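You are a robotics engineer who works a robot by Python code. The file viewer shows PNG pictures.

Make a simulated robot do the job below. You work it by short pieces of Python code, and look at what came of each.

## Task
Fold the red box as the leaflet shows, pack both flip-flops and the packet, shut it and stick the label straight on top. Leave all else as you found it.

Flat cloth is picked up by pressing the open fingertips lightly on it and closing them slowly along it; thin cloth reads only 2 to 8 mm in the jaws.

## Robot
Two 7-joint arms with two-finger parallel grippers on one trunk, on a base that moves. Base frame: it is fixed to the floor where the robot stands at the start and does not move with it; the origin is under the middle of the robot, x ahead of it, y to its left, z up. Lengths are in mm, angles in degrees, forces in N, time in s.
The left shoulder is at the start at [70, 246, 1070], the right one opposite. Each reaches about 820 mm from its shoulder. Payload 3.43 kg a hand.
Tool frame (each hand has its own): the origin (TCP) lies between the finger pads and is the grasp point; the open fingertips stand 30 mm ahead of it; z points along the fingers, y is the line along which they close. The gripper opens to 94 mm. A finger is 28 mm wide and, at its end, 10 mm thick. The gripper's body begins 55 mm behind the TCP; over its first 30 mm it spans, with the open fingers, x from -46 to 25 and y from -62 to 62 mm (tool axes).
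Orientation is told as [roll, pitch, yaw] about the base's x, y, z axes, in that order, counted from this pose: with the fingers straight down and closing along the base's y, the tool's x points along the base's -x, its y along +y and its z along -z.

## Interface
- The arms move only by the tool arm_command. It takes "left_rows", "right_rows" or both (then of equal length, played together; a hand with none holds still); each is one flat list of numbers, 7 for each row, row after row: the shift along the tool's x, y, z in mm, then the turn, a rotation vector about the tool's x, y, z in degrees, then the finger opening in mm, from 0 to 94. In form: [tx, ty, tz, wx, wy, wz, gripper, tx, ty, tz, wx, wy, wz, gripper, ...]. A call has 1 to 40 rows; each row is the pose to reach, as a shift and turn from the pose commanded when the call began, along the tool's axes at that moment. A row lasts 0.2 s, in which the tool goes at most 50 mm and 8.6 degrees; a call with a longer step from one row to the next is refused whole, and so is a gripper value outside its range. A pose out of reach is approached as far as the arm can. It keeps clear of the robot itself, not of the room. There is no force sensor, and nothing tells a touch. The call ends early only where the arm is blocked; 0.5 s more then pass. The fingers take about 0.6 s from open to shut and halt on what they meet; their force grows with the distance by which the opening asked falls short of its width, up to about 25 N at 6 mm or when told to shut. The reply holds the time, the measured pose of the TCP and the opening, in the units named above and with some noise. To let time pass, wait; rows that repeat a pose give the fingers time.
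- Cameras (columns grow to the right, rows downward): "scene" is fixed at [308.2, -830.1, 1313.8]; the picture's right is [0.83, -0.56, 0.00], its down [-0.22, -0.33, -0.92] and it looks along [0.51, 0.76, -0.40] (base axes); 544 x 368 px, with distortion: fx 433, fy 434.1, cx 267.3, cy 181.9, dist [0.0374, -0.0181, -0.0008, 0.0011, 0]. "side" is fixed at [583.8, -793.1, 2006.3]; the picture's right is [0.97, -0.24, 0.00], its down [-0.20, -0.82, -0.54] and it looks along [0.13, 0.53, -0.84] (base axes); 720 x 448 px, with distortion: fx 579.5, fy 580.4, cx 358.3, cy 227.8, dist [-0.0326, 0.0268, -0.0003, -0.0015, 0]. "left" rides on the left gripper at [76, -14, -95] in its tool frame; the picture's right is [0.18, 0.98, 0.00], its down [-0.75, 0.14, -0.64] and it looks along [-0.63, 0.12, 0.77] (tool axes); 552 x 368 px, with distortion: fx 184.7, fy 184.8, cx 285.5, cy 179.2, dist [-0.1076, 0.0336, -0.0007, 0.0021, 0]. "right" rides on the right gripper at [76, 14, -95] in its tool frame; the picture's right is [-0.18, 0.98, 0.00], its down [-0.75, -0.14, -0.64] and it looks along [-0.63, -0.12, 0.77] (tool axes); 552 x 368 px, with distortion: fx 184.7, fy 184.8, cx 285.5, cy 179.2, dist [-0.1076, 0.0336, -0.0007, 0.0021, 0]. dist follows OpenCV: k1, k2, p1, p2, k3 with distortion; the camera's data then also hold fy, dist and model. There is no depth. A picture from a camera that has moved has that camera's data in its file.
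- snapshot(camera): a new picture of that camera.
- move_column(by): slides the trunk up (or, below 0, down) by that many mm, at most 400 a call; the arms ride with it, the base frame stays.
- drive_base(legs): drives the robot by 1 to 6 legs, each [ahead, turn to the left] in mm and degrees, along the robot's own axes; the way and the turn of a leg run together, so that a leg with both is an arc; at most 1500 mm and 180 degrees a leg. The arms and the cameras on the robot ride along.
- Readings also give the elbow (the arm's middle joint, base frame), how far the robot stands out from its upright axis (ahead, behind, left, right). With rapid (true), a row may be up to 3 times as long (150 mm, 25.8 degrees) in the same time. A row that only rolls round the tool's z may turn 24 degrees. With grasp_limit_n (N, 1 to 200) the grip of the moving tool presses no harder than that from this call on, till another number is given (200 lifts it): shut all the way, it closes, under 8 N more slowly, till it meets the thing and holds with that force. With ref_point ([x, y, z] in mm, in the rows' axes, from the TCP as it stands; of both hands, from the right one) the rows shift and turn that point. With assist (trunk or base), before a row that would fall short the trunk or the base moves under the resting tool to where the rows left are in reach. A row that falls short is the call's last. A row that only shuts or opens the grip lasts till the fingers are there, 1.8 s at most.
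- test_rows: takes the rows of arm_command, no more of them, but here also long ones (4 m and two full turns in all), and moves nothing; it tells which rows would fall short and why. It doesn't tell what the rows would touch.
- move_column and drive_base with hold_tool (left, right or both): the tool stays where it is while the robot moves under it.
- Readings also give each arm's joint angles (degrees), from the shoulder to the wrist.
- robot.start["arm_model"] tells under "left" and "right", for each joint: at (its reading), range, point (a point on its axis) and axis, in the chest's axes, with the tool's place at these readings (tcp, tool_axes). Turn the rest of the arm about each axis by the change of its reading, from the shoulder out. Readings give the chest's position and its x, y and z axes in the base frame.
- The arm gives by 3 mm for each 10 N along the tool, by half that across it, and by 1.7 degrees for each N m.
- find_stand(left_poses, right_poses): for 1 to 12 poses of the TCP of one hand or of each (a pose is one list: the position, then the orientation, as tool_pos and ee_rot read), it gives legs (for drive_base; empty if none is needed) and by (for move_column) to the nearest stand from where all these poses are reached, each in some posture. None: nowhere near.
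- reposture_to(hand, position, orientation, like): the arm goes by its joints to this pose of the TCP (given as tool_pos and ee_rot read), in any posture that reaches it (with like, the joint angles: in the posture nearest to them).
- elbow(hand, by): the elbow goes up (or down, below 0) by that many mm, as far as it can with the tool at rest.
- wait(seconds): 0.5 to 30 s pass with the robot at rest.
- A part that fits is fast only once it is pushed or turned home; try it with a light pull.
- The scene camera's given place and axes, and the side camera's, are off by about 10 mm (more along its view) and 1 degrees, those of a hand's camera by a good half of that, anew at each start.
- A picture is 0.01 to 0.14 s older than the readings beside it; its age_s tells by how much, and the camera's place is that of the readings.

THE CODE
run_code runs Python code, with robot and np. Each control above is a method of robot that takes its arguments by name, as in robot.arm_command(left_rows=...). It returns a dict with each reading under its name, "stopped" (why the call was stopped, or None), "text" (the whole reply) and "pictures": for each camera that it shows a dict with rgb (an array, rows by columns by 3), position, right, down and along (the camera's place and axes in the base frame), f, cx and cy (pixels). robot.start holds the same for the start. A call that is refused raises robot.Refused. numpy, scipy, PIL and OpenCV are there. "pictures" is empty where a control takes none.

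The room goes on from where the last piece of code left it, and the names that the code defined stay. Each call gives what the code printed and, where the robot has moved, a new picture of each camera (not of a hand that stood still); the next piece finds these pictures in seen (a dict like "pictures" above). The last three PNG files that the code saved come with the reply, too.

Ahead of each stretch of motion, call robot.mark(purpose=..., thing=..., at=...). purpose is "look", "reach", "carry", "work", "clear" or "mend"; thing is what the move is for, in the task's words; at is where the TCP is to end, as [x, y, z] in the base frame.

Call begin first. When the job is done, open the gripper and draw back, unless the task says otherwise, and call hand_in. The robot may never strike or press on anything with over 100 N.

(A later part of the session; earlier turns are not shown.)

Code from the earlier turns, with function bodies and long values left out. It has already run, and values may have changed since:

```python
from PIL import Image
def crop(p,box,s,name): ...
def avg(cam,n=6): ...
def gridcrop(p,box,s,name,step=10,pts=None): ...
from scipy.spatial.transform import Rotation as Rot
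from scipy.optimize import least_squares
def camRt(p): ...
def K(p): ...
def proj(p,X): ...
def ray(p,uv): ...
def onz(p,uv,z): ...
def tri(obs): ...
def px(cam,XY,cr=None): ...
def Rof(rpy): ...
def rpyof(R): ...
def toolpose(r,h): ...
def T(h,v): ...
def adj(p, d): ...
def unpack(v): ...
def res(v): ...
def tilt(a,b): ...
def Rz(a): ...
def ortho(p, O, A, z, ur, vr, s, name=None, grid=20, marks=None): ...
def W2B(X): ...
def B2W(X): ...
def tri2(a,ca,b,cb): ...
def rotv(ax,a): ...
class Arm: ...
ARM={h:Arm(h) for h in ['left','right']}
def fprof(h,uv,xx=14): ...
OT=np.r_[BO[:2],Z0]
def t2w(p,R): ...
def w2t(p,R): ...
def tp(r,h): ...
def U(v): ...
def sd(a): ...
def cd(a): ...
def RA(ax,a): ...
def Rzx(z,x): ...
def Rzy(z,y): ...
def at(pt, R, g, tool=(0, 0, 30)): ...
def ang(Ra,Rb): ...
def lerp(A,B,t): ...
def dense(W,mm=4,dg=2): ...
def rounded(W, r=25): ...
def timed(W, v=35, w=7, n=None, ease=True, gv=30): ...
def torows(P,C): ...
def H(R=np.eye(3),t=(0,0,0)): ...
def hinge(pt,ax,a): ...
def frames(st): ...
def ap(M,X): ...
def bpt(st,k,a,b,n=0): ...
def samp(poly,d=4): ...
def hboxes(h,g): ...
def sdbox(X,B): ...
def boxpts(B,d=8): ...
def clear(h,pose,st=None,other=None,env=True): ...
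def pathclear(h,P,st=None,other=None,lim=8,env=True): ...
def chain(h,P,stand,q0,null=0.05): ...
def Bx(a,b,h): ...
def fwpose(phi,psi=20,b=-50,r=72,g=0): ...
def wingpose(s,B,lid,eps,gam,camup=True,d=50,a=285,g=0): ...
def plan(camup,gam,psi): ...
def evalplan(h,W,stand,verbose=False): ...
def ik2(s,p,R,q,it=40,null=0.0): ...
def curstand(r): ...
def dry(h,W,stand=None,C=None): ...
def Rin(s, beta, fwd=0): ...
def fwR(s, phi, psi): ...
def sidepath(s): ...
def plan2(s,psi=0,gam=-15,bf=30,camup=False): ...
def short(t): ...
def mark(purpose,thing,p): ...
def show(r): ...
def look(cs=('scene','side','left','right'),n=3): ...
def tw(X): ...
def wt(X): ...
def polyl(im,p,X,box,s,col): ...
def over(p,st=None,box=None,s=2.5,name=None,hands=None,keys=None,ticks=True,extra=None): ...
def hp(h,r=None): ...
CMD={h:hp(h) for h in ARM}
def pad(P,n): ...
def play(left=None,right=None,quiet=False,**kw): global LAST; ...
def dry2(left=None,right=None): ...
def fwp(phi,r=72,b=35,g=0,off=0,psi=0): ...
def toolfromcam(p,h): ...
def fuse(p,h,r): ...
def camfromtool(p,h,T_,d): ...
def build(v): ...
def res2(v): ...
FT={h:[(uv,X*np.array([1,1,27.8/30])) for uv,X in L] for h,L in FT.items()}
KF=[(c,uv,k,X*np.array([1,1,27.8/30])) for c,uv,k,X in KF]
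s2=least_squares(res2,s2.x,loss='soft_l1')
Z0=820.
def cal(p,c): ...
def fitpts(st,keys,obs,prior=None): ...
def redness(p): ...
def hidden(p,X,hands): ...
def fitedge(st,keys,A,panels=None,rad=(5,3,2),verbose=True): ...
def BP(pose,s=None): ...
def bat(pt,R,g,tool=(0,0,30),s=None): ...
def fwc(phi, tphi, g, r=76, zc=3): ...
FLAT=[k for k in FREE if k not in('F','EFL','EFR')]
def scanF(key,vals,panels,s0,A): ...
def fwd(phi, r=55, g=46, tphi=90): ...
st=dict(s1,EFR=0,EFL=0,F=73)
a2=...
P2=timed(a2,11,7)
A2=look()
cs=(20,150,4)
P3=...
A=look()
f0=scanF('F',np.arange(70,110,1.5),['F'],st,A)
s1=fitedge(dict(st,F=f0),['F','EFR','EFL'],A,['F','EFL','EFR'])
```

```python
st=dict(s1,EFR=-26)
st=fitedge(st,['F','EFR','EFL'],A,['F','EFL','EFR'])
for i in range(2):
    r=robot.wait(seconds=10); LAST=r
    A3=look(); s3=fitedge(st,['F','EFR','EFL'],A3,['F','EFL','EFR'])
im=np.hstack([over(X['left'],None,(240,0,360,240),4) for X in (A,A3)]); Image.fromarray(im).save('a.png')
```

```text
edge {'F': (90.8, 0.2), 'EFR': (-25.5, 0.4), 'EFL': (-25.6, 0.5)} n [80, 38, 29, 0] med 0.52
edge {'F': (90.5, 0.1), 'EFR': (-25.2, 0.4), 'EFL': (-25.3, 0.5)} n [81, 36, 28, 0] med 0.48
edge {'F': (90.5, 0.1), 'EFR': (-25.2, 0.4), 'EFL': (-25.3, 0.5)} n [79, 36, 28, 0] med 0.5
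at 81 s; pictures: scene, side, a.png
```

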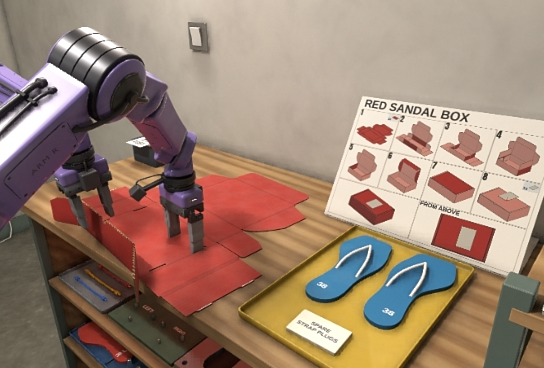

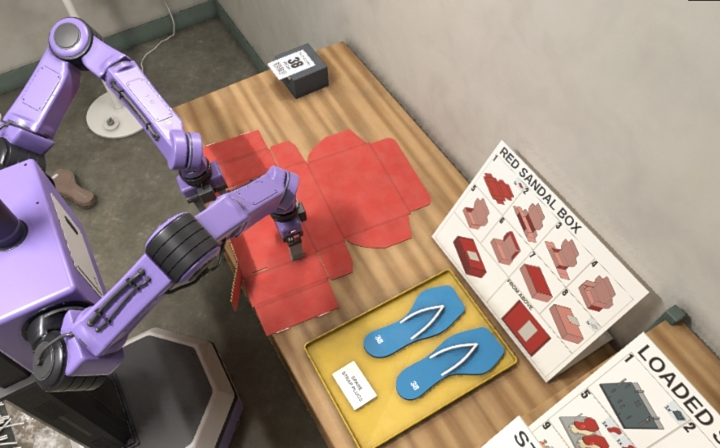

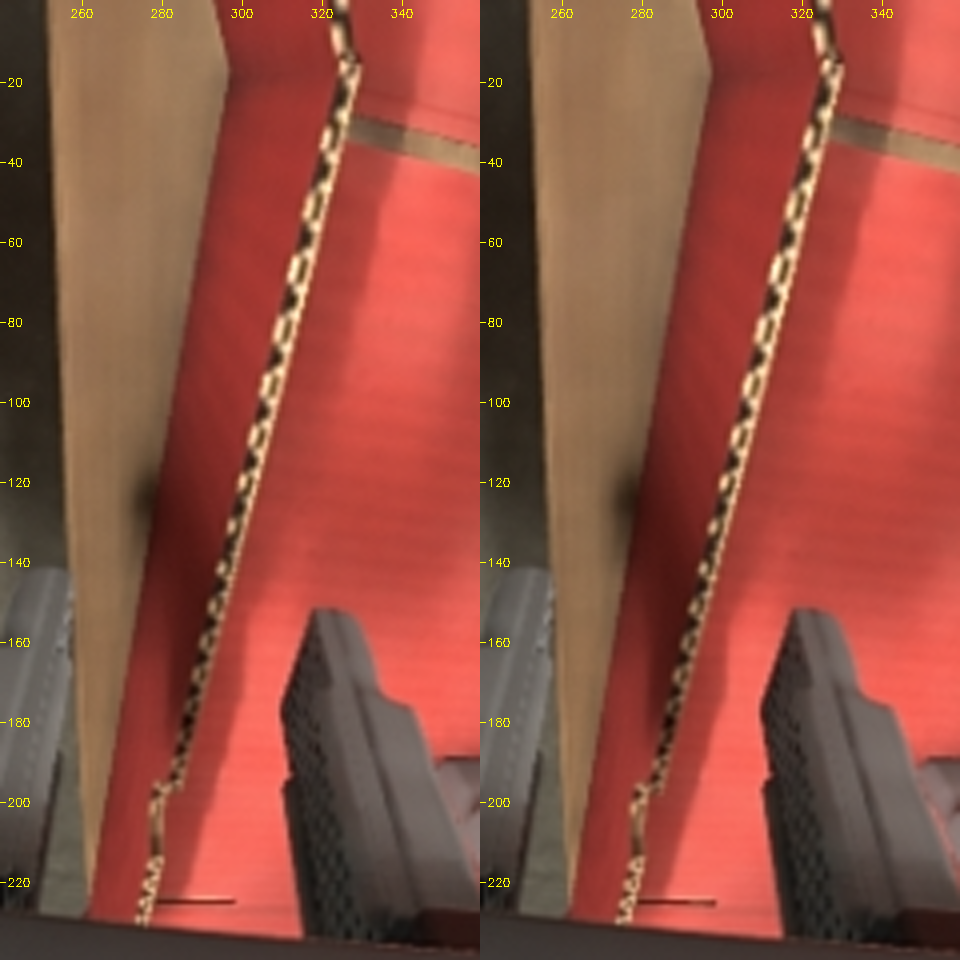

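```python
st=dict(st,F=91.5); st.pop('z',None)
stN={'u':-145.,'v':-50.,'yaw':0.,'F':91.5,'EFR':-25,'EFL':-25}
def fgrip(s,g=0,r=58,b=40):
    M=frames(s)['F']; R=M[:3,:3]@Rzx((1,0,0),(0,1,0)); return (ap(M,(-91-r,b,0)),R,g)
print(np.round(fgrip(st)[0],1),np.round(rpyof(fgrip(st)[1]),1),np.round(CMD['left'][0],1),np.round(rpyof(CMD['left'][1]),1))
def Rb_(beta,rho,fwd=0): return Rin(-1,beta,fwd)@RA((0,0,1),-rho)
print(np.round(Rb_(45,90),2))
def backp(B,r,b,beta,rho,g,fwd=0,s=None,zt=28):
    C=np.array([91+r*cd(B)+1.2*sd(B),b,1+r*sd(B)-1.2*cd(B)]); return bat(C,Rb_(beta,rho,fwd),g,(0,g/2+10,zt),s or stN)
KB=[(10,141,-163,55,0,0,0),(20,141,-163,58,5,0,0),(35,140,-160,60,25,0,0),(50,137,-157,60,55,0,0),(62,130,-152,58,80,25,0),(72,120,-142,54,90,80,0),(80,104,-125,48,90,94,0),(90,78,-110,42,90,94,0),(100,60,-98,35,90,94,0),(120,58,-85,22,90,94,0),(140,58,-78,14,90,94,0),(154,58,-75,12,90,94,0)]
KBa=np.array(KB,float)
def kb(B): return [B]+[float(np.interp(B,KBa[:,0],KBa[:,i])) for i in range(1,7)]
Lhold=bat((-25,30,-2.5),Rin(1,0,30),50,(14,0,30),stN)
for B in (10,20,35,50,62,72,80,90,100,120,140,154):
    P=backp(*kb(B)); 
    for fl,fw in ((0,0),(18,22)):
        if B>95 and fl: continue
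        s=dict(stN,B=B-(fl*0.45+fw*0.3 if B<85 else 0),lid=fl if B<115 else min(0,118-B),WR=fw,EBR=0 if B<140 else -(B-140)*3.6)
        print(B,fl,end=' '); pathclear('right',[P],s,Lhold,lim=8)
pathclear('left',[Lhold]*3,[dict(stN,B=B,lid=min(0,118-B)) for B in (90,118,154)],lim=20)
```

```text
[-176.9   14.5   59. ] [ -1.5  -0.  -97.1] [-178.8   14.7   89.6] [  6.    0.  -97.1]
[[-0.   -1.    0.  ]
 [-0.71  0.    0.71]
 [-0.71  0.   -0.71]]
10 0 right 1 clear: tip+/WR -5.8@0, tip-/WR -4.2@0, fin-/WR -1.8@0, fin+/WR 1.7@0, tip-/table 6.8@0
10 18 right 1 clear: tip+/WR -5.8@0, fin+/WR -4.3@0, tip-/WR 3.1@0, fin-/WR 4.5@0, tip-/table 6.8@0
20 0 right 1 clear: tip+/WR -5.9@0, fin-/WR -3.0@0, tip-/WR -2.9@0, fin+/WR -1.0@0
20 18 right 1 clear: tip+/WR -5.8@0, fin+/WR -5.6@0, tip-/WR 3.2@0, fin-/WR 5.7@0
35 0 right 1 clear: tip+/WR -6.0@0, fin-/WR -3.3@0, fin+/WR -2.6@0, tip-/WR -2.1@0
35 18 right 1 clear: fin+/WR -8.3@0, tip+/WR -4.1@0, tip-/WR 5.1@0, fin-/WR 6.1@0
50 0 right 1 clear: tip+/WR -5.8@0, fin-/WR -4.2@0, fin+/WR -2.8@0, tip-/WR 1.5@0
50 18 right 1 clear: fin+/WR -7.9@0, tip+/WR -4.0@0, tip-/WR 5.3@0, fin-/WR 6.7@0
62 0 right 1 clear: tip+/WR -6.0@0, fin+/WR -5.5@0, body/WR 7.3@0
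62 18 right 1 clear: fin+/WR -8.6@0, tip+/WR -5.8@0
72 0 right 1 clear: body/WR -8.2@0, fin+/WR -7.8@0, tip+/WR -5.4@0, tip+/lid 4.7@0
72 18 right 1 clear: fin+/WR -8.9@0, tip+/WR -5.9@0, body/WR -5.2@0
80 0 right 1 clear: body/WR -21.4@0, fin+/WR -8.8@0, tip+/WR -3.6@0, tip+/lid -2.7@0, fin+/lid 6.7@0
80 18 right 1 clear: body/WR -12.5@0, fin+/WR -8.9@0, tip+/WR -2.4@0, tip+/lid 4.8@0
90 0 right 1 clear: fin+/lid -5.8@0, fin+/WR -5.8@0, body/WR -4.8@0, tip+/B 0.2@0, tip+/lid 0.2@0, tip+/WR 0.2@0, body/lid 3.9@0, tip+/EBR 5.6@0
90 18 right 1 clear: tip+/B 0.2@0, tip+/lid 0.2@0, tip+/WR 0.8@0, fin+/lid 0.9@0, fin+/WR 0.9@0, tip+/EBR 5.6@0
100 0 right 1 clear: fin+/lid -2.8@0, fin+/B -2.6@0, fin+/WR -2.3@0, tip+/B -1.0@0, tip+/lid 3.0@0, body/WR 4.7@0, tip+/WR 6.1@0, fin+/EBR 6.7@0
120 0 right 1 clear: tip+/B -1.0@0, fin+/B 4.0@0, fin+/lid 4.1@0
140 0 right 1 clear: tip+/B -1.8@0
154 0 right 1 clear: tip+/B -2.3@0
left 3 clear: tip+/base -3.0@2, tip-/base -3.0@2, tip+/table -2.5@0, tip-/table -2.5@0, body/lid 1.5@2, body/F 4.2@0, wrist/lid 5.5@2, wrist/T 7.0@2, fin+/base 18.9@2, fin-/base 18.9@2
at 81 s; pictures: none, as the robot has not moved
```

```python
G0=fgrip(st,30); G1=fgrip(st,0)
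PLg=timed([CMD['left'],G0],14,5)
Rsb=bat((228,-222,10),Rb_(54,0,8),0,(0,10,30),stN)
Rup=(CMD['right'][0]+[0,-5,45],CMD['right'][1],70)
Rmid=(np.array([30,-235,85.]),lerp(CMD['right'],Rsb,0.6)[1],25)
Rsb_hi=(Rsb[0]+[0,-10,25],Rsb[1],0)
WR=rounded([CMD['right'],Rup,Rmid,Rsb_hi],35)
pull=[fgrip({k:st.get(k,0)+(stN.get(k,0)-st.get(k,0))*t for k in ('u','v','yaw','F')}) for t in np.linspace(0,1,11)]
PLp=timed(pull,8,2); PRp=timed(WR,35,7)
print(len(PLg),len(PLp),len(PRp))
Rin1=bat((228,-163,10),Rb_(54,0,8),0,(0,10,30),stN)
ss=[fgrip(dict(stN,pitch=p)) for p in (10,20)]
print(dry2([G0,G1,pull[-1]]+ss,[CMD['right'],Rup,Rmid,Rsb_hi,Rsb,Rin1]))
pathclear('right',PRp,st,G1,lim=15); pathclear('right',[Rsb_hi,Rsb],dict(stN,pitch=18,B=-13,lid=-12),lim=25)
```

```text
4 10 11
every row is in reach
right 11 clear: body/tray 5.3@10, tip+/base 10.8@0, tip-/base 10.8@0, tip-/SR 10.8@0, tip+/table 12.8@0, tip-/table 12.8@0
right 2 clear: body/tray -8.9@1, tip-/table -8.0@1, body/table -1.7@1, tip+/table 0.0@1, fin-/table 2.9@1, fin+/table 15.8@1
at 81 s; pictures: scene, side
```

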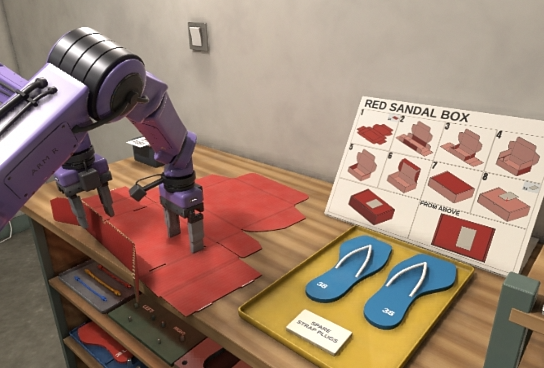

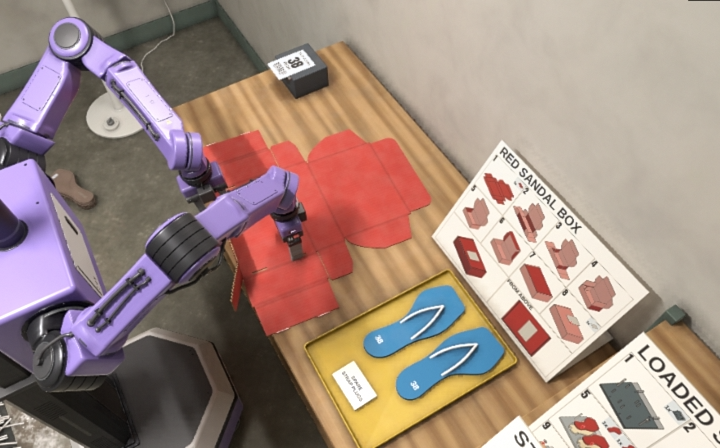

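```python
Rsb_hi=bat((228,-228,52),Rb_(54,0,8),0,(0,10,30),stN)
Rmid=(np.array([25,-225,90.]),lerp(CMD['right'],Rsb_hi,0.6)[1],25)
PRp=timed(rounded([CMD['right'],Rup,Rmid,Rsb_hi],35),35,7)
pathclear('right',PRp,st,G1,lim=15)
mark('reach','front wall of the red box',G1[0]); play(left=PLg,quiet=True); r=play(left=[G1])
mark('carry','red box',pull[-1][0]); r=play([G1,G1]+PLp,PRp)
A=look(); s1=fitedge(dict(stN,z=0.8),['u','v','yaw'],A,FLAT); s1=fitedge(s1,['F'],A,['F'])
over(A['left'],s1,(150,0,552,290),3,'a.png'); over(A['scene'],s1,(0,150,320,368),4,'b.png');over(A['right'],s1,(0,0,552,290),2.5,'c.png');
```

```text
right 11 clear: tip+/base 10.8@0, tip-/base 10.8@0, tip-/SR 10.8@0, tip+/table 12.8@0, tip-/table 12.8@0
left [-176.7   12.6   58.5] err [ 0.3 -1.9 -0.5] [ 0.2 -0.2 -0.2] g 7.1 q [118, 30, 62, 114, -47, -82, 2]
right [ -60.2 -129.2   31.8] err [ 0.4 -0.4  3.5] [ 0.   0.1 -0. ] g 79.8 q [128, 2, 32, 85, -16, -61, 63]
t 82.4 chest z 1071.2
left [-234.9  -10.4   58. ] err [-0.4 -0.4 -1. ] [ 0.1 -0.1 -0. ] g 7.0 q [122, 26, 62, 122, -48, -77, 17]
right [  80.3 -308.6   60.5] err [-1.4 -0.4 -1. ] [ 0.  -0.1  0.2] g 0.0 q [88, 25, 64, 22, 21, -100, 11]
t 85.4 chest z 1069.6
edge {'u': (-143.9, 0.2), 'v': (-49.3, 0.3), 'yaw': (0.2, 0.1)} n [182, 249, 27, 114] med 0.26
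edge {'F': (89.8, 0.1)} n [0, 0, 15, 0] med 0.88
at 85 s; pictures: scene, right, left, side, a.png, b.png, c.png
```

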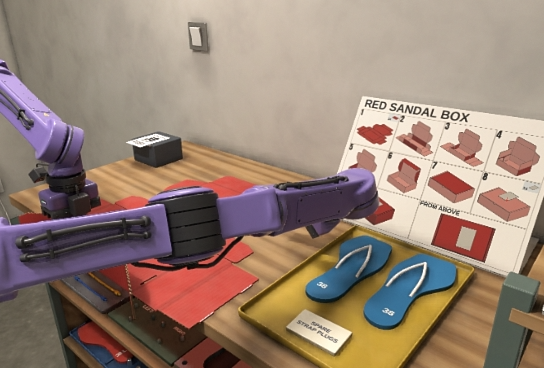

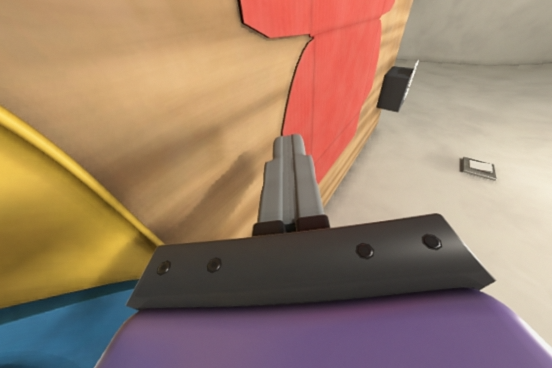

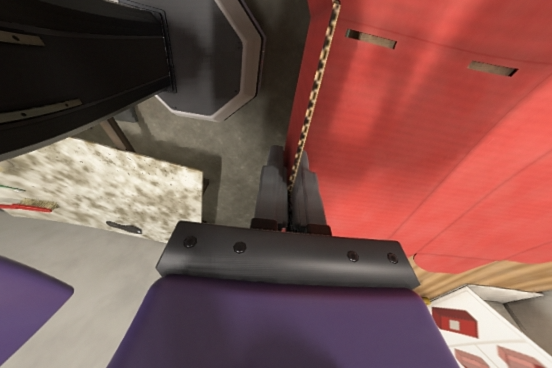

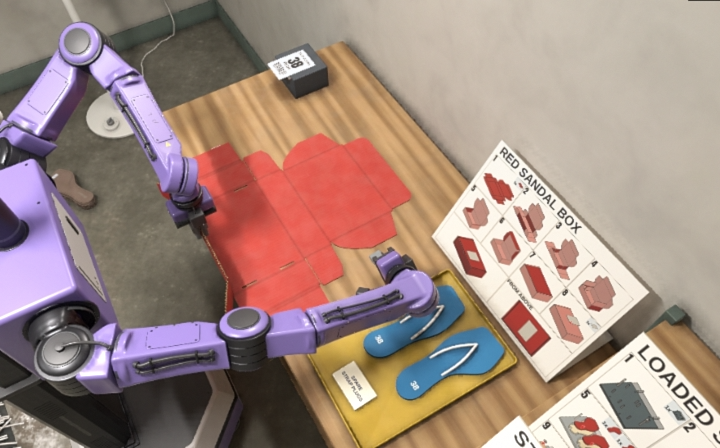

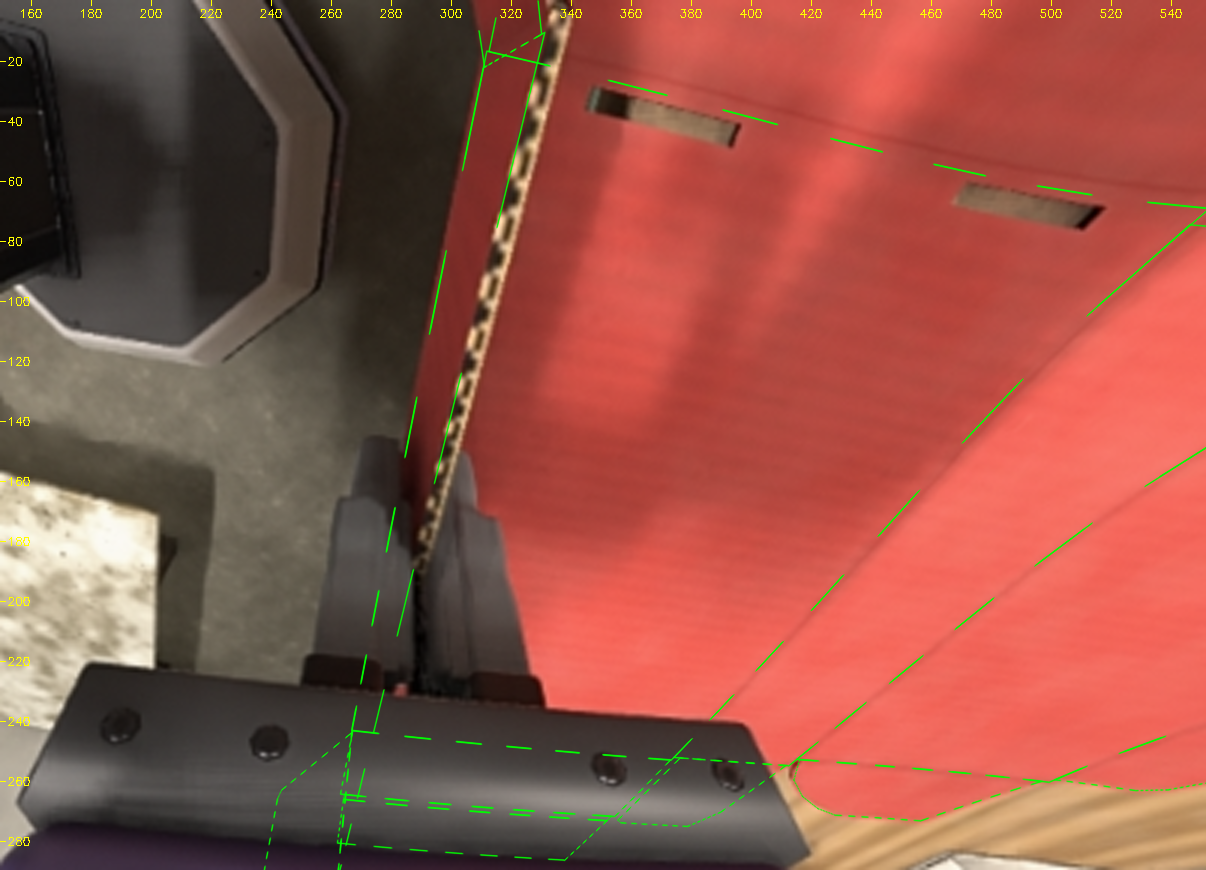

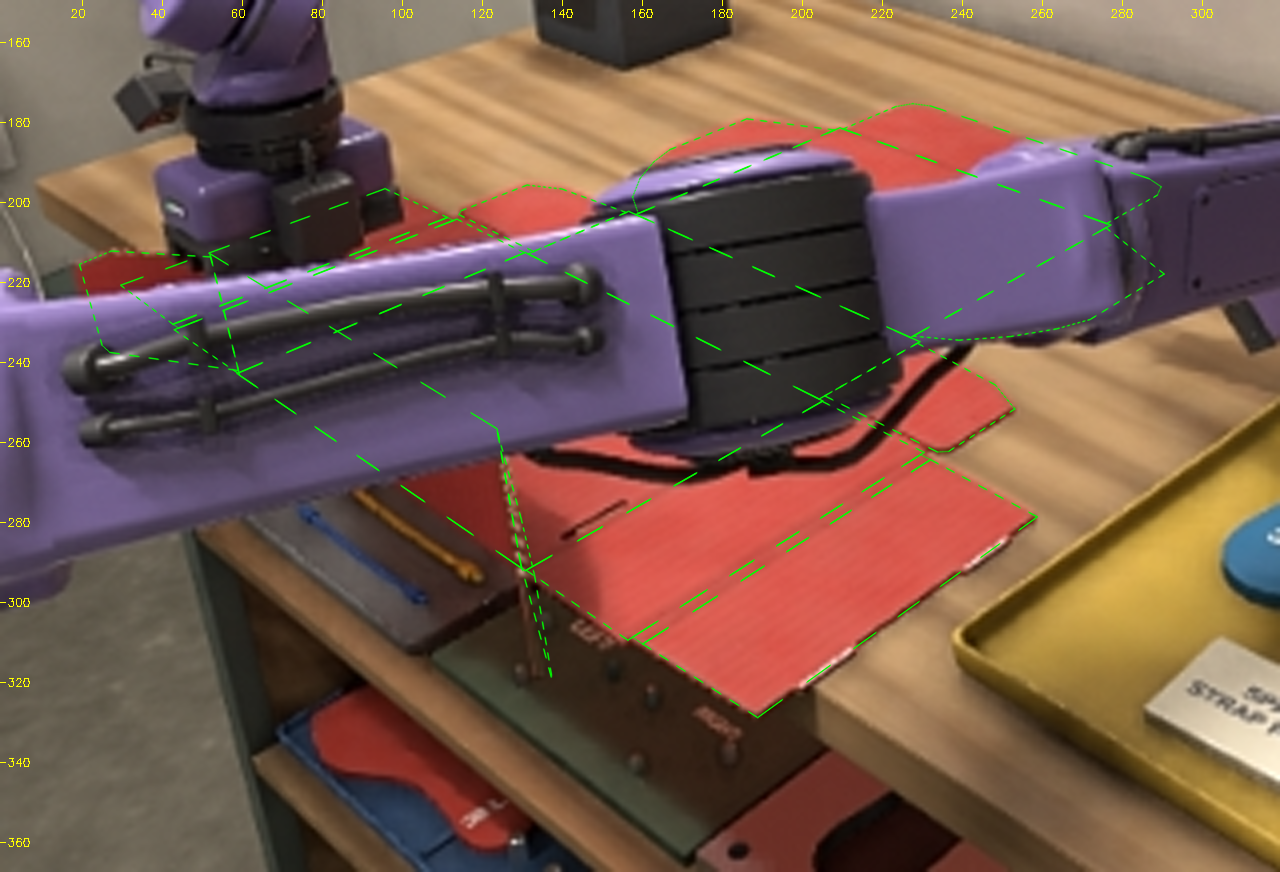

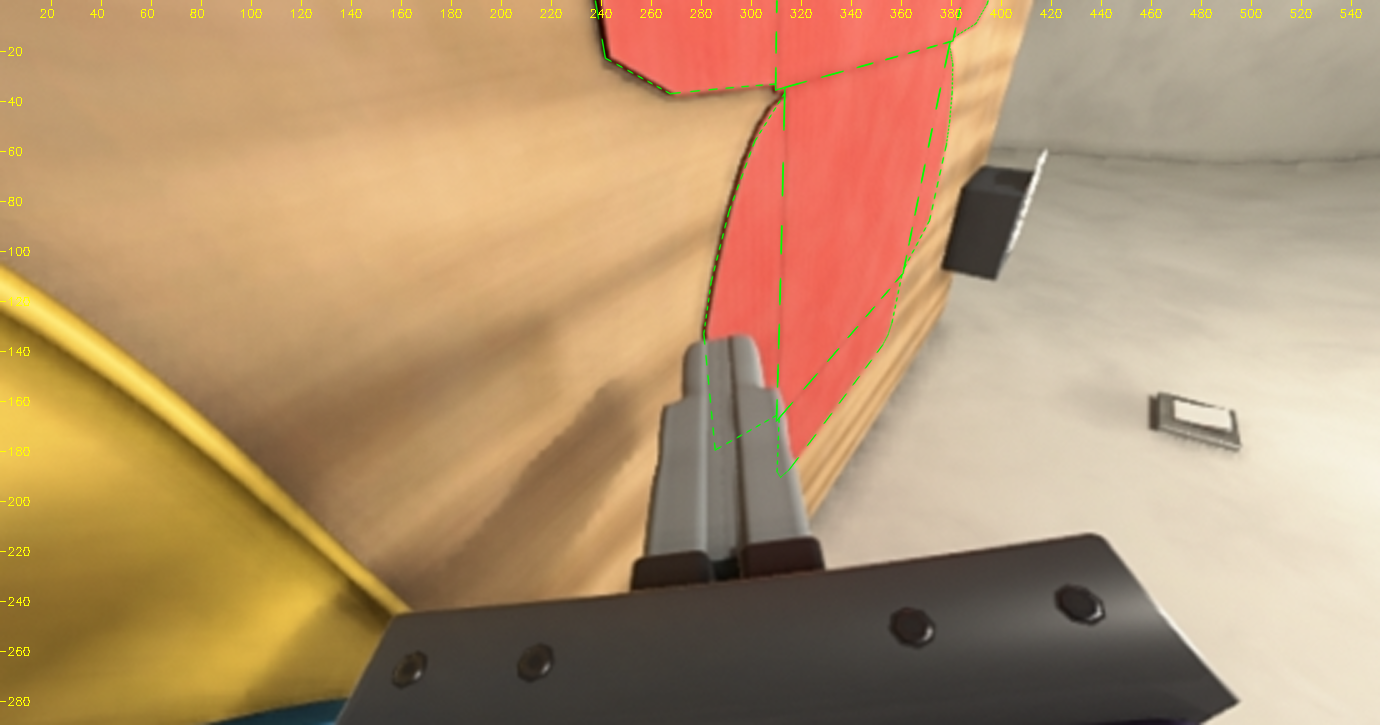

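```python
FT={h:[(uv,X*np.array([1,1,29.6/27.8])) for uv,X in L] for h,L in FT.items()}
KF=[(c,uv,k,X*np.array([1,1,29.6/27.8])) for c,uv,k,X in KF]
def res3(v): return res2(v)[:-1]
s2=least_squares(res3,s2.x,loss='soft_l1'); D,z,Pq,Tv,Cn=build(s2.x); print(z,s2.cost)
dz=817.6-Z0; Z0=817.6; OT[2]=Z0
for h in ARM: CMD[h]=(CMD[h][0]-[0,0,dz],)+CMD[h][1:]
print(CMD['left'][0],CMD['right'][0])
A=look(); s1=fitedge(dict(s1,z=0.8),['u','v','yaw','z'],A,FLAT)
st=dict(stN,u=-144.2,v=-49.0,yaw=0.2)
def rigid(pose,piv,ax,a): Rr=RA(ax,a); piv=np.array(piv,float); return (piv+Rr@(pose[0]-piv),Rr@pose[1],pose[2])
Lflat=CMD['left']
ss=[rigid(Lflat,(-202,0,0),(0,-1,0),p) for p in np.linspace(0,20,11)]
print(np.round(ss[-1][0],1),dry2(ss[1:]))
```

```text
819.4500963530521 31.68845369948218
[-234.481737    -10.           61.38012485] [  81.67181715 -308.14836235   63.85051203]
edge {'u': (-143.8, 0.2), 'v': (-48.8, 0.4), 'yaw': (0.1, 0.1), 'z': (1.7, 0.2)} n [188, 247, 27, 115] med 0.26
[-253.5  -10.    46.6] every row is in reach
at 85 s; pictures: scene, side
```

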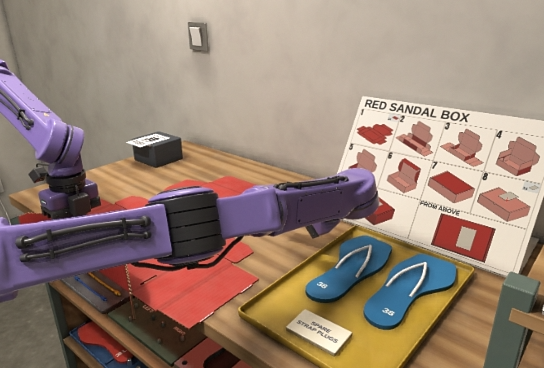

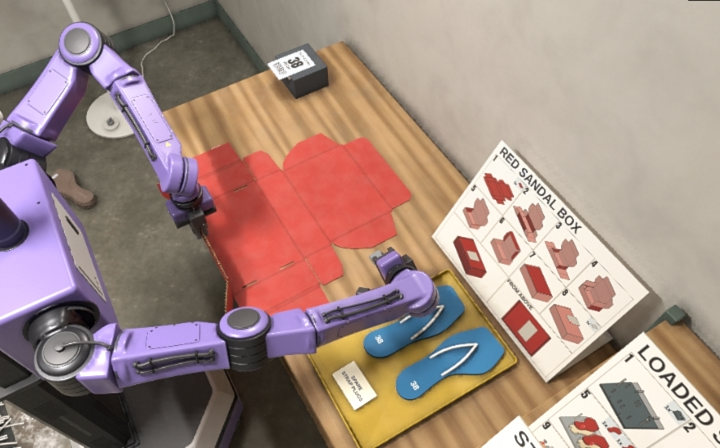

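```python
P=timed(ss,8,3); mark('work','red box',P[-1][0]); r=play(left=P)
A=look(); s1=dict(st,pitch=17,B=-12,lid=-10,z=0.5)
over(A['right'],s1,(150,0,480,260),3.5,'a.png'); over(A['side'],s1,(160,110,440,340),4,'b.png'); over(A['scene'],s1,(0,150,320,368),4,'c.png');
```

```text
left [-252.8  -11.3   47.5] err [ 0.7 -1.3  0.9] [-0.3  0.1 -0. ] g 7.0 q [128, 20, 58, 136, -75, -70, 42]
right [  80.  -308.6   63.1] err [-1.6 -0.5 -0.8] [ 0.  -0.1  0.2] g 0.0 q [88, 25, 64, 23, 21, -100, 11]
t 87.5 chest z 1069.6
at 88 s; pictures: scene, left, side, a.png, b.png, c.png
```

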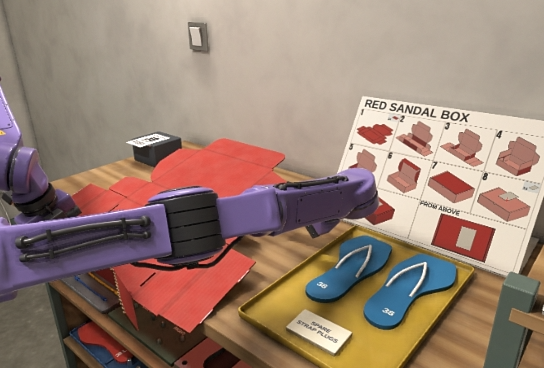

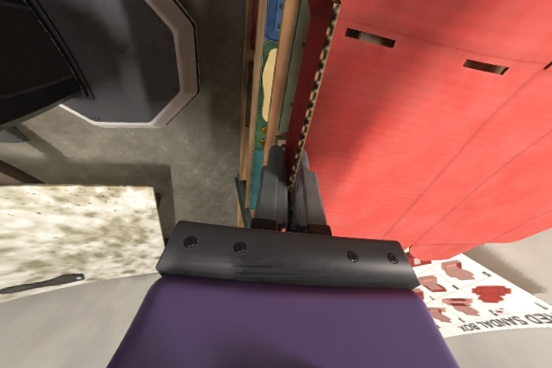

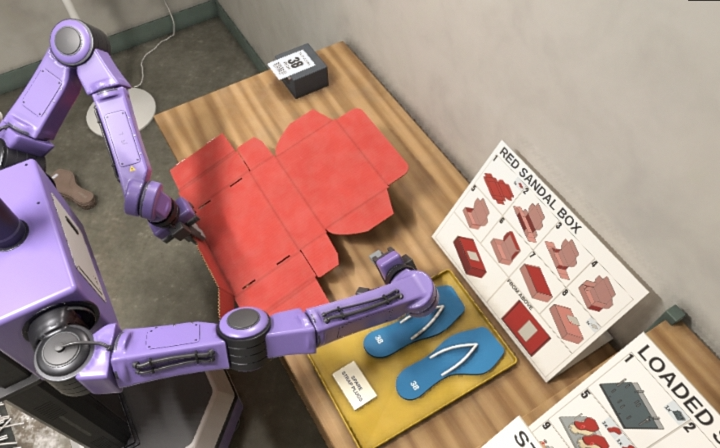

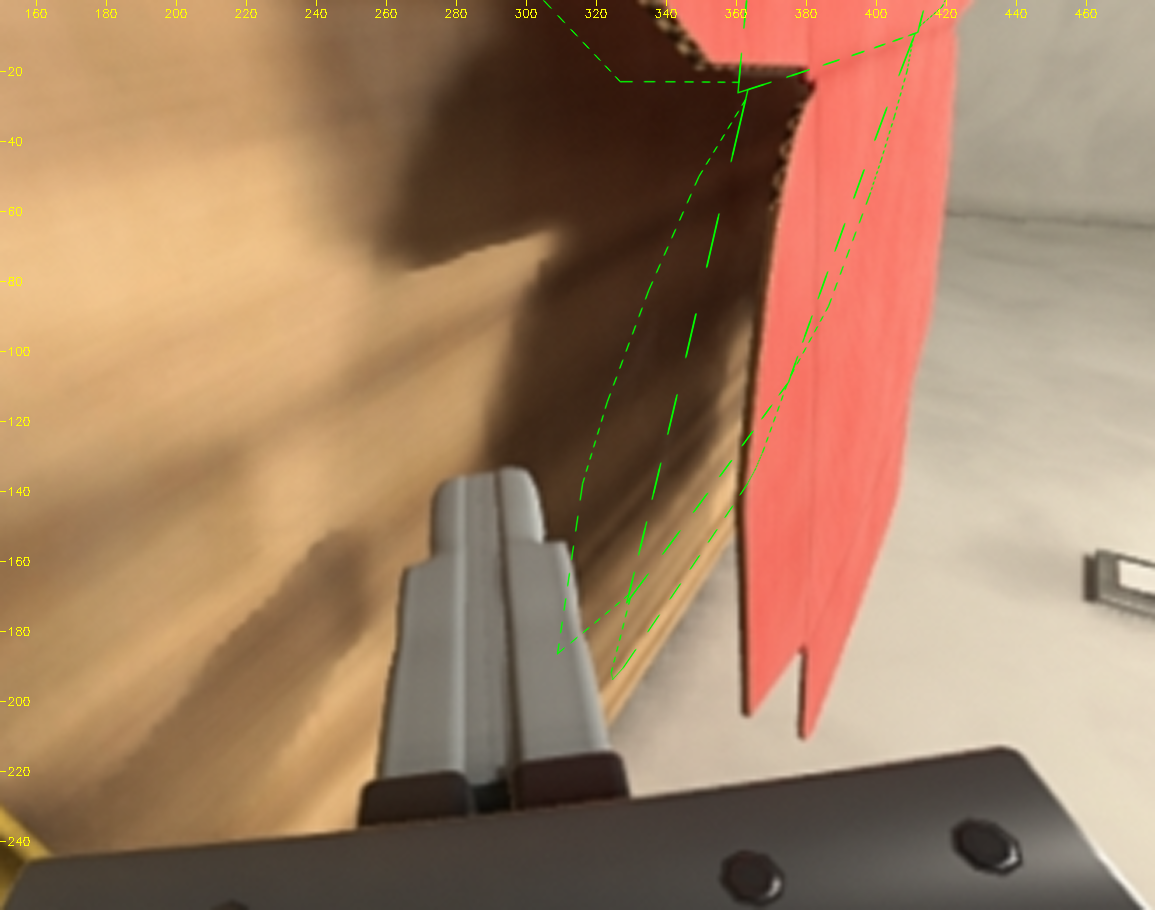

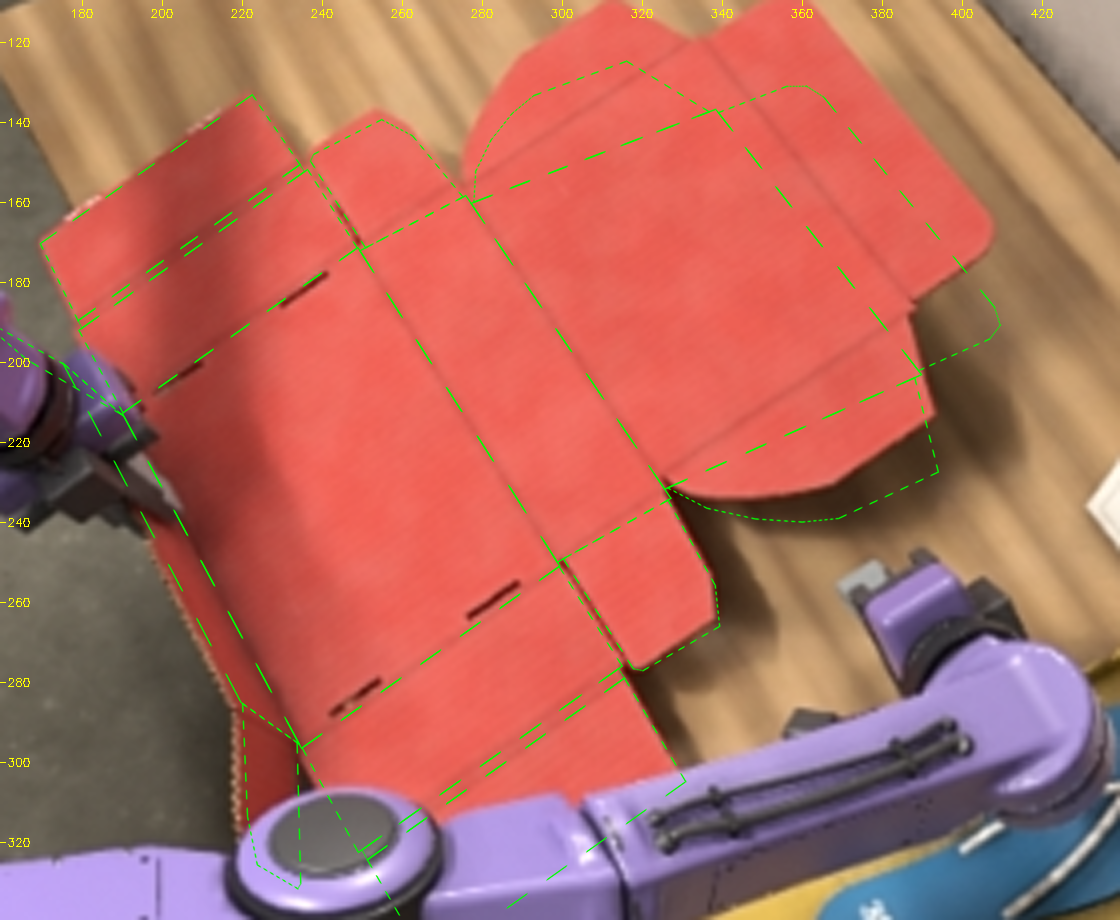

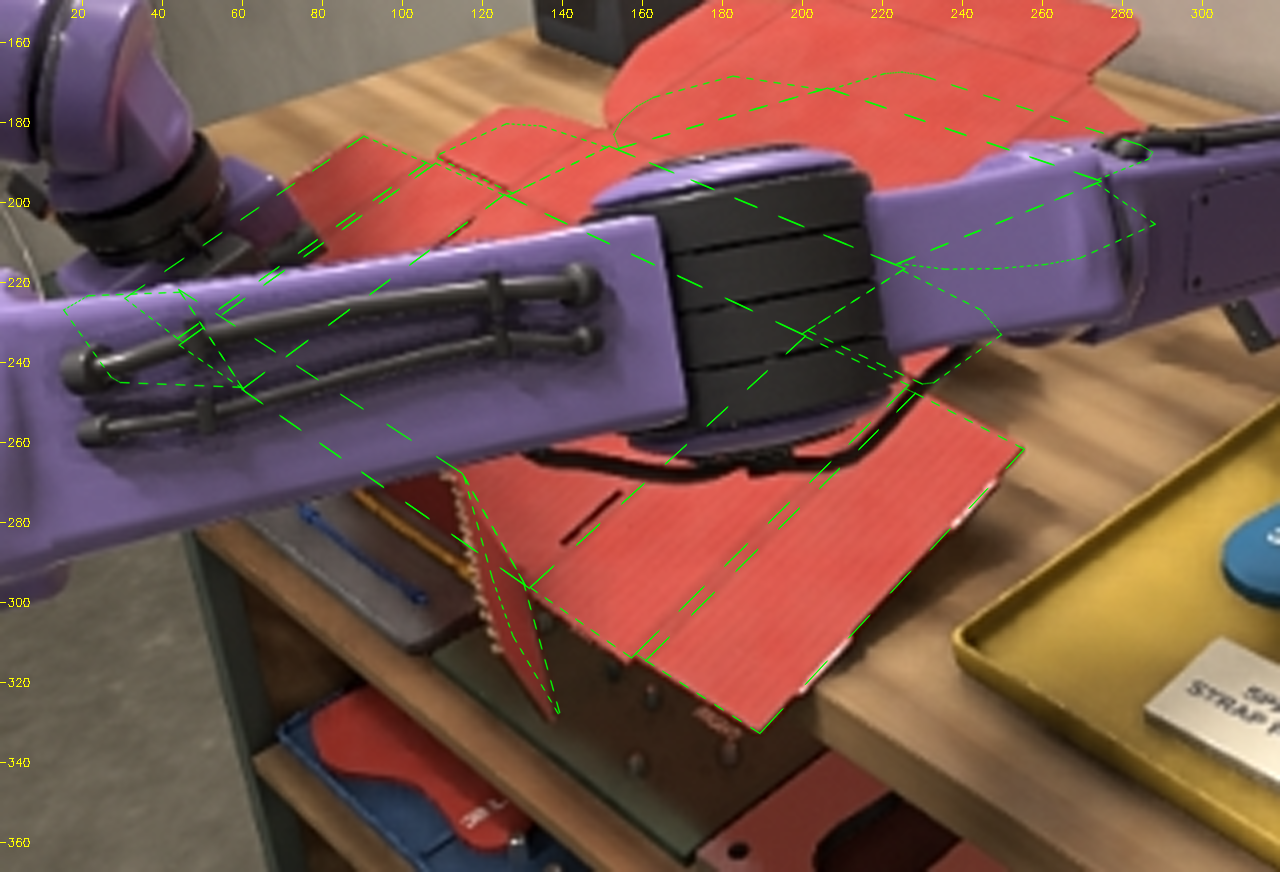

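```python
cs=(160,110,4); cr=(150,0,3.5)
s1=fitpts(dict(st,pitch=18,B=-5,lid=-3,z=0.5),['pitch','B','lid','u'],[(A['side'],'WR',(316,-193),px(0,(935,412),cs)),(A['side'],'lid',(347,-124),px(0,(913,300),cs)),(A['side'],'lid',(347,124),px(0,(699,38),cs)),(A['side'],'IL',(86,293),px(0,(250,93),cs)),(A['side'],'EBR',(149,-222),px(0,(719,625),cs)),(A['right'],'WR',(316,-193),px(0,(748,714),cr)),(A['right'],'EBR',(160,-198),px(0,(708,66),cr))])
s1=fitedge(s1,['pitch','B','lid','T','u','v','WR','SR'],A,FLAT)
over(A['right'],s1,(150,0,480,260),3.5,'a.png'); over(A['side'],s1,(160,90,440,340),4,'b.png');
for k,a,b in [('B',91,-134),('B',167,-134),('WR',228,-186),('lid',347,-126),('T',417,-100)]: print(k,a,np.round(bpt(s1,k,a,b)-[st['u'],st['v'],0],1))
```

```text
fit {'pitch': 17.6, 'B': -2.0, 'lid': -1.7, 'u': -143.6} rms 1.01
edge {'pitch': (18.4, 0.3), 'B': (-3.8, 1.0), 'lid': (-1.0, 1.0), 'T': (-0.5, 0.7), 'u': (-145.2, 0.3), 'v': (-49.8, 0.4), 'WR': (-0.1, 0.6), 'SR': (-1.3, 0.3)} n [251, 275, 35, 42] med 0.48
B 91 [  82.4 -134.5   48.2]
B 167 [ 155.9 -134.2   67.4]
WR 228 [ 215.4 -186.    81.7]
lid 347 [ 330.8 -125.6  109.8]
T 417 [398.9 -99.3 125.7]
at 88 s; pictures: a.png, b.png
```

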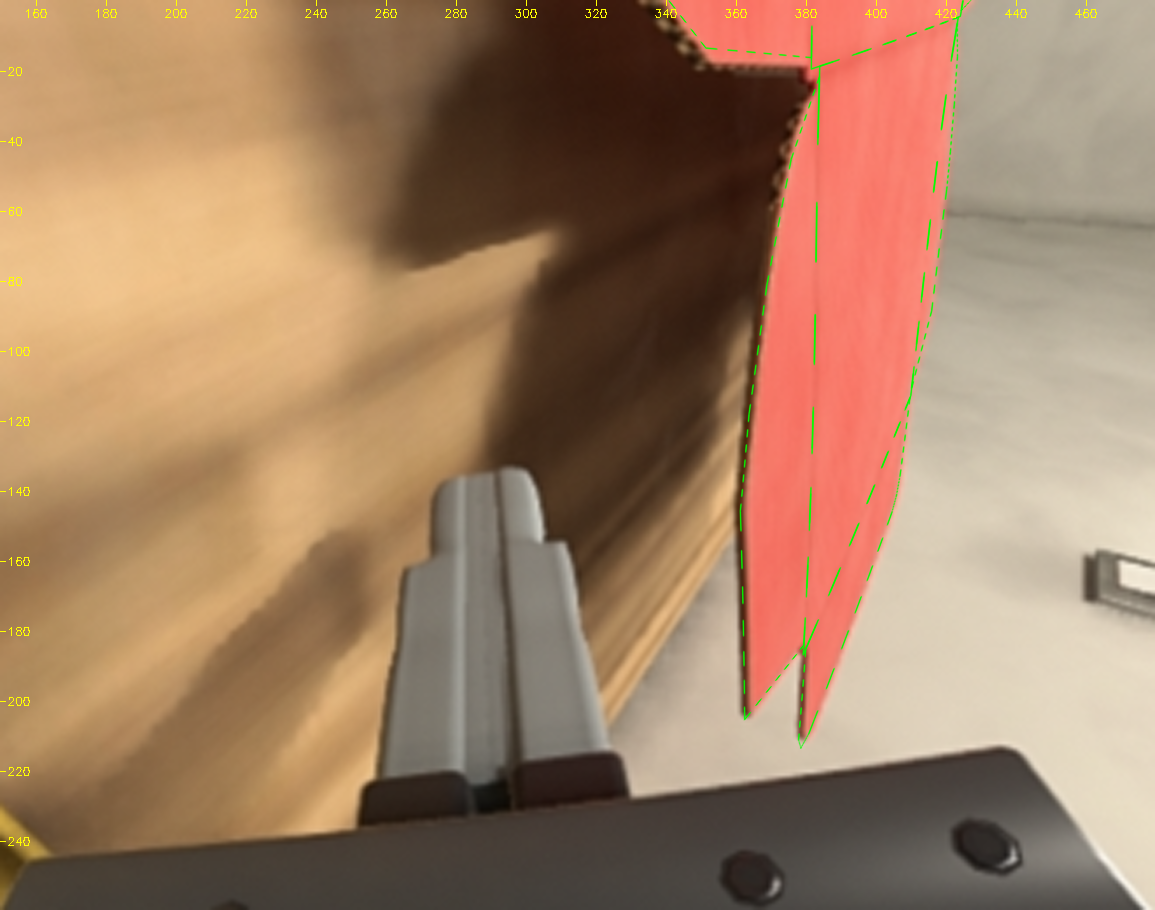

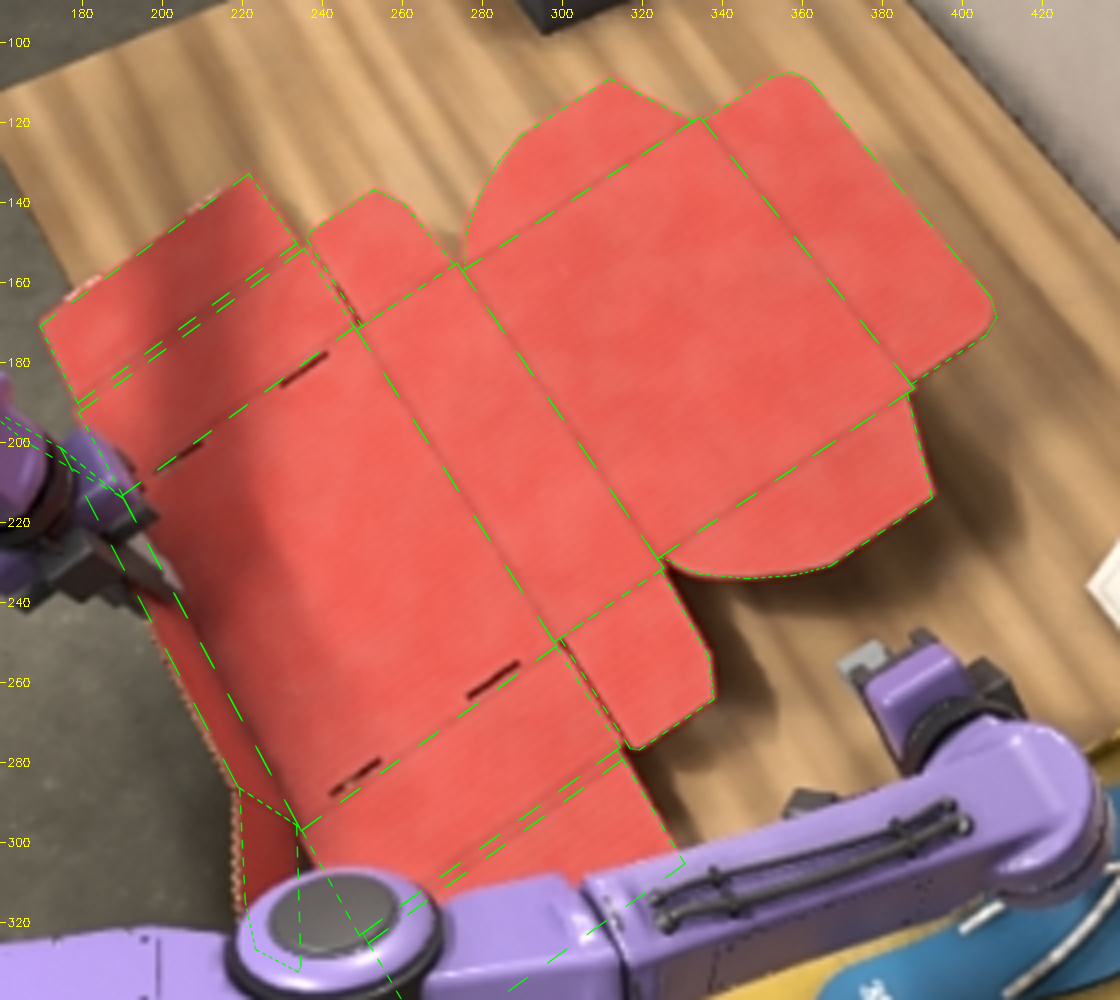

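```python
ssS=dict(s1)
SK=3.4
def Rk(slope,yaw,roll=0):   # right hand pointing inward; camera up; yaw>0: tip toward the robot
    z=np.array([-sd(yaw),cd(yaw)*cd(slope),-cd(yaw)*sd(slope)]); return Rzx(z,(0,sd(slope),cd(slope)))@RA((0,0,1),roll)
def backp(B,r,b,slope,yaw,g,s=None):
    R=Rk(slope,yaw); n=np.array([sd(B),0,-cd(B)]); e=np.array([cd(B),0,sd(B)])
    Cn=np.array([(x,-(g/2+y),30) for x in (-14,14) for y in (0,10)]); W=Cn@R.T
    ref=R@np.array([0,-(g/2+5),30]); d=W@n; wts=np.exp(-(d-d.min())/2); c=(W*wts[:,None]).sum(0)/wts.sum()
    p=np.array([91,0,1.])+e*(r-c@e)+n*(SK-d.min())+np.array([0,b-ref[1],0])
    return BP((p,R,g),s or st)
KB=[(11,140,-165,28,-12,0),(20,138,-152,18,-10,14),(32,134,-136,9,-6,36),(45,122,-126,5,0,48),(58,100,-120,6,7,62),(70,74,-116,10,12,80),(82,60,-110,22,14,94),(95,58,-102,38,13,94),(110,58,-94,54,9,94),(130,58,-86,70,4,94),(154,58,-82,78,0,94)]
KBa=np.array(KB,float)
def kb(B): return [B]+[float(np.interp(B,KBa[:,0],KBa[:,i])) for i in range(1,6)]
Lhold=bat((-12,30,-2.5),Rin(1,0,30),50,(14,0,30),st)
sh=np.array([-525,-296,252.])
for B in (11,20,32,39,45,52,58,64,70,76,82,95,110,130,145,154):
    P=backp(*kb(B)); s=dict(st,B=B,lid=min(0,112-B),EBR=0 if B<140 else -(B-140)*3.6)
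    print(B,'reach',round(np.linalg.norm(P[0]-190*P[1][:,2]-sh)),end=' '); pathclear('right',[P],s,Lhold,lim=10)
pathclear('left',[Lhold]*3,[dict(st,B=B,lid=min(0,108-B)) for B in (90,108,154)],lim=12)
print(np.round(backp(*kb(11))[0],1))
print(dry2([Lflat,Lhold],[CMD['right']]+[backp(*kb(B)) for B in (11,20,32,45,58,70,82,95,110,130,154)]))
```

```text
11 reach 598 right 1 clear: tip-/WR -6.0@0, tip+/WR -4.6@0, fin+/WR -3.7@0, tip-/table -1.1@0, fin-/WR -0.9@0, tip+/table -0.1@0, body/table 4.6@0
20 reach 611 right 1 clear: fin-/WR -8.6@0, fin+/WR -4.8@0, tip-/WR -4.2@0, tip+/WR 0.4@0
32 reach 624 right 1 clear: fin-/WR -7.3@0, tip-/WR -1.5@0, tip-/lid 6.6@0
39 reach 624 right 1 clear: fin-/WR -5.1@0, tip-/WR 0.5@0, tip-/lid 3.1@0
45 reach 625 right 1 clear: fin-/WR -3.7@0, tip-/WR 1.3@0, tip-/lid 2.3@0
52 reach 623 right 1 clear: fin-/WR -2.0@0, tip-/WR 2.3@0, tip-/lid 2.4@0
58 reach 623 right 1 clear: fin-/WR -1.0@0, tip-/lid 2.5@0, tip-/WR 2.9@0
64 reach 621 right 1 clear: fin-/WR -0.5@0, tip-/lid 2.6@0, tip-/WR 3.3@0, fin-/EBR 6.7@0, tip-/B 6.9@0, body/EBR 9.3@0
70 reach 621 right 1 clear: fin-/EBR 2.3@0, tip-/lid 2.8@0, tip-/B 2.9@0, tip-/WR 4.2@0, fin-/WR 6.0@0, tip-/EBR 6.2@0, fin-/B 7.4@0
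76 reach 614 right 1 clear: fin-/EBR 1.3@0, tip-/B 2.4@0, fin-/B 2.4@0, tip-/lid 5.6@0, tip-/EBR 6.3@0, fin-/WR 6.5@0, tip-/WR 6.6@0, fin-/lid 9.5@0
82 reach 609 right 1 clear: fin-/B 2.1@0, fin-/EBR 2.1@0, tip-/B 2.4@0, fin-/lid 5.0@0, fin-/WR 5.5@0, tip-/lid 7.4@0, tip-/EBR 8.3@0, tip-/WR 8.4@0
95 reach 580 right 1 clear: tip-/B 2.6@0, fin-/B 4.2@0, fin-/EBR 4.2@0, tip-/lid 4.7@0, fin-/lid 4.9@0, fin-/WR 4.9@0, tip-/EBR 9.8@0
110 reach 548 right 1 clear: tip-/B 2.6@0, fin-/lid 8.5@0, tip-/lid 8.7@0, fin-/B 8.8@0, fin-/WR 9.5@0
130 reach 517 right 1 clear: tip-/B 3.1@0
145 reach 501 right 1 clear: tip-/B 2.9@0
154 reach 493 right 1 clear: tip-/B 2.8@0
left 3 clear: tip+/base -3.5@2, tip-/base -3.5@2, tip+/table -2.5@0, tip-/table -2.5@0, body/lid 2.4@2
[  85.4 -240.    26. ]
right hand would fall short: row 5 (row 5: the arm is stretched; short by 11.0 mm and 4.0 degrees; another posture of the arm reaches the last pose; with assist the robot looks for a place from which the rows are in reach)
at 88 s; pictures: scene, side
```

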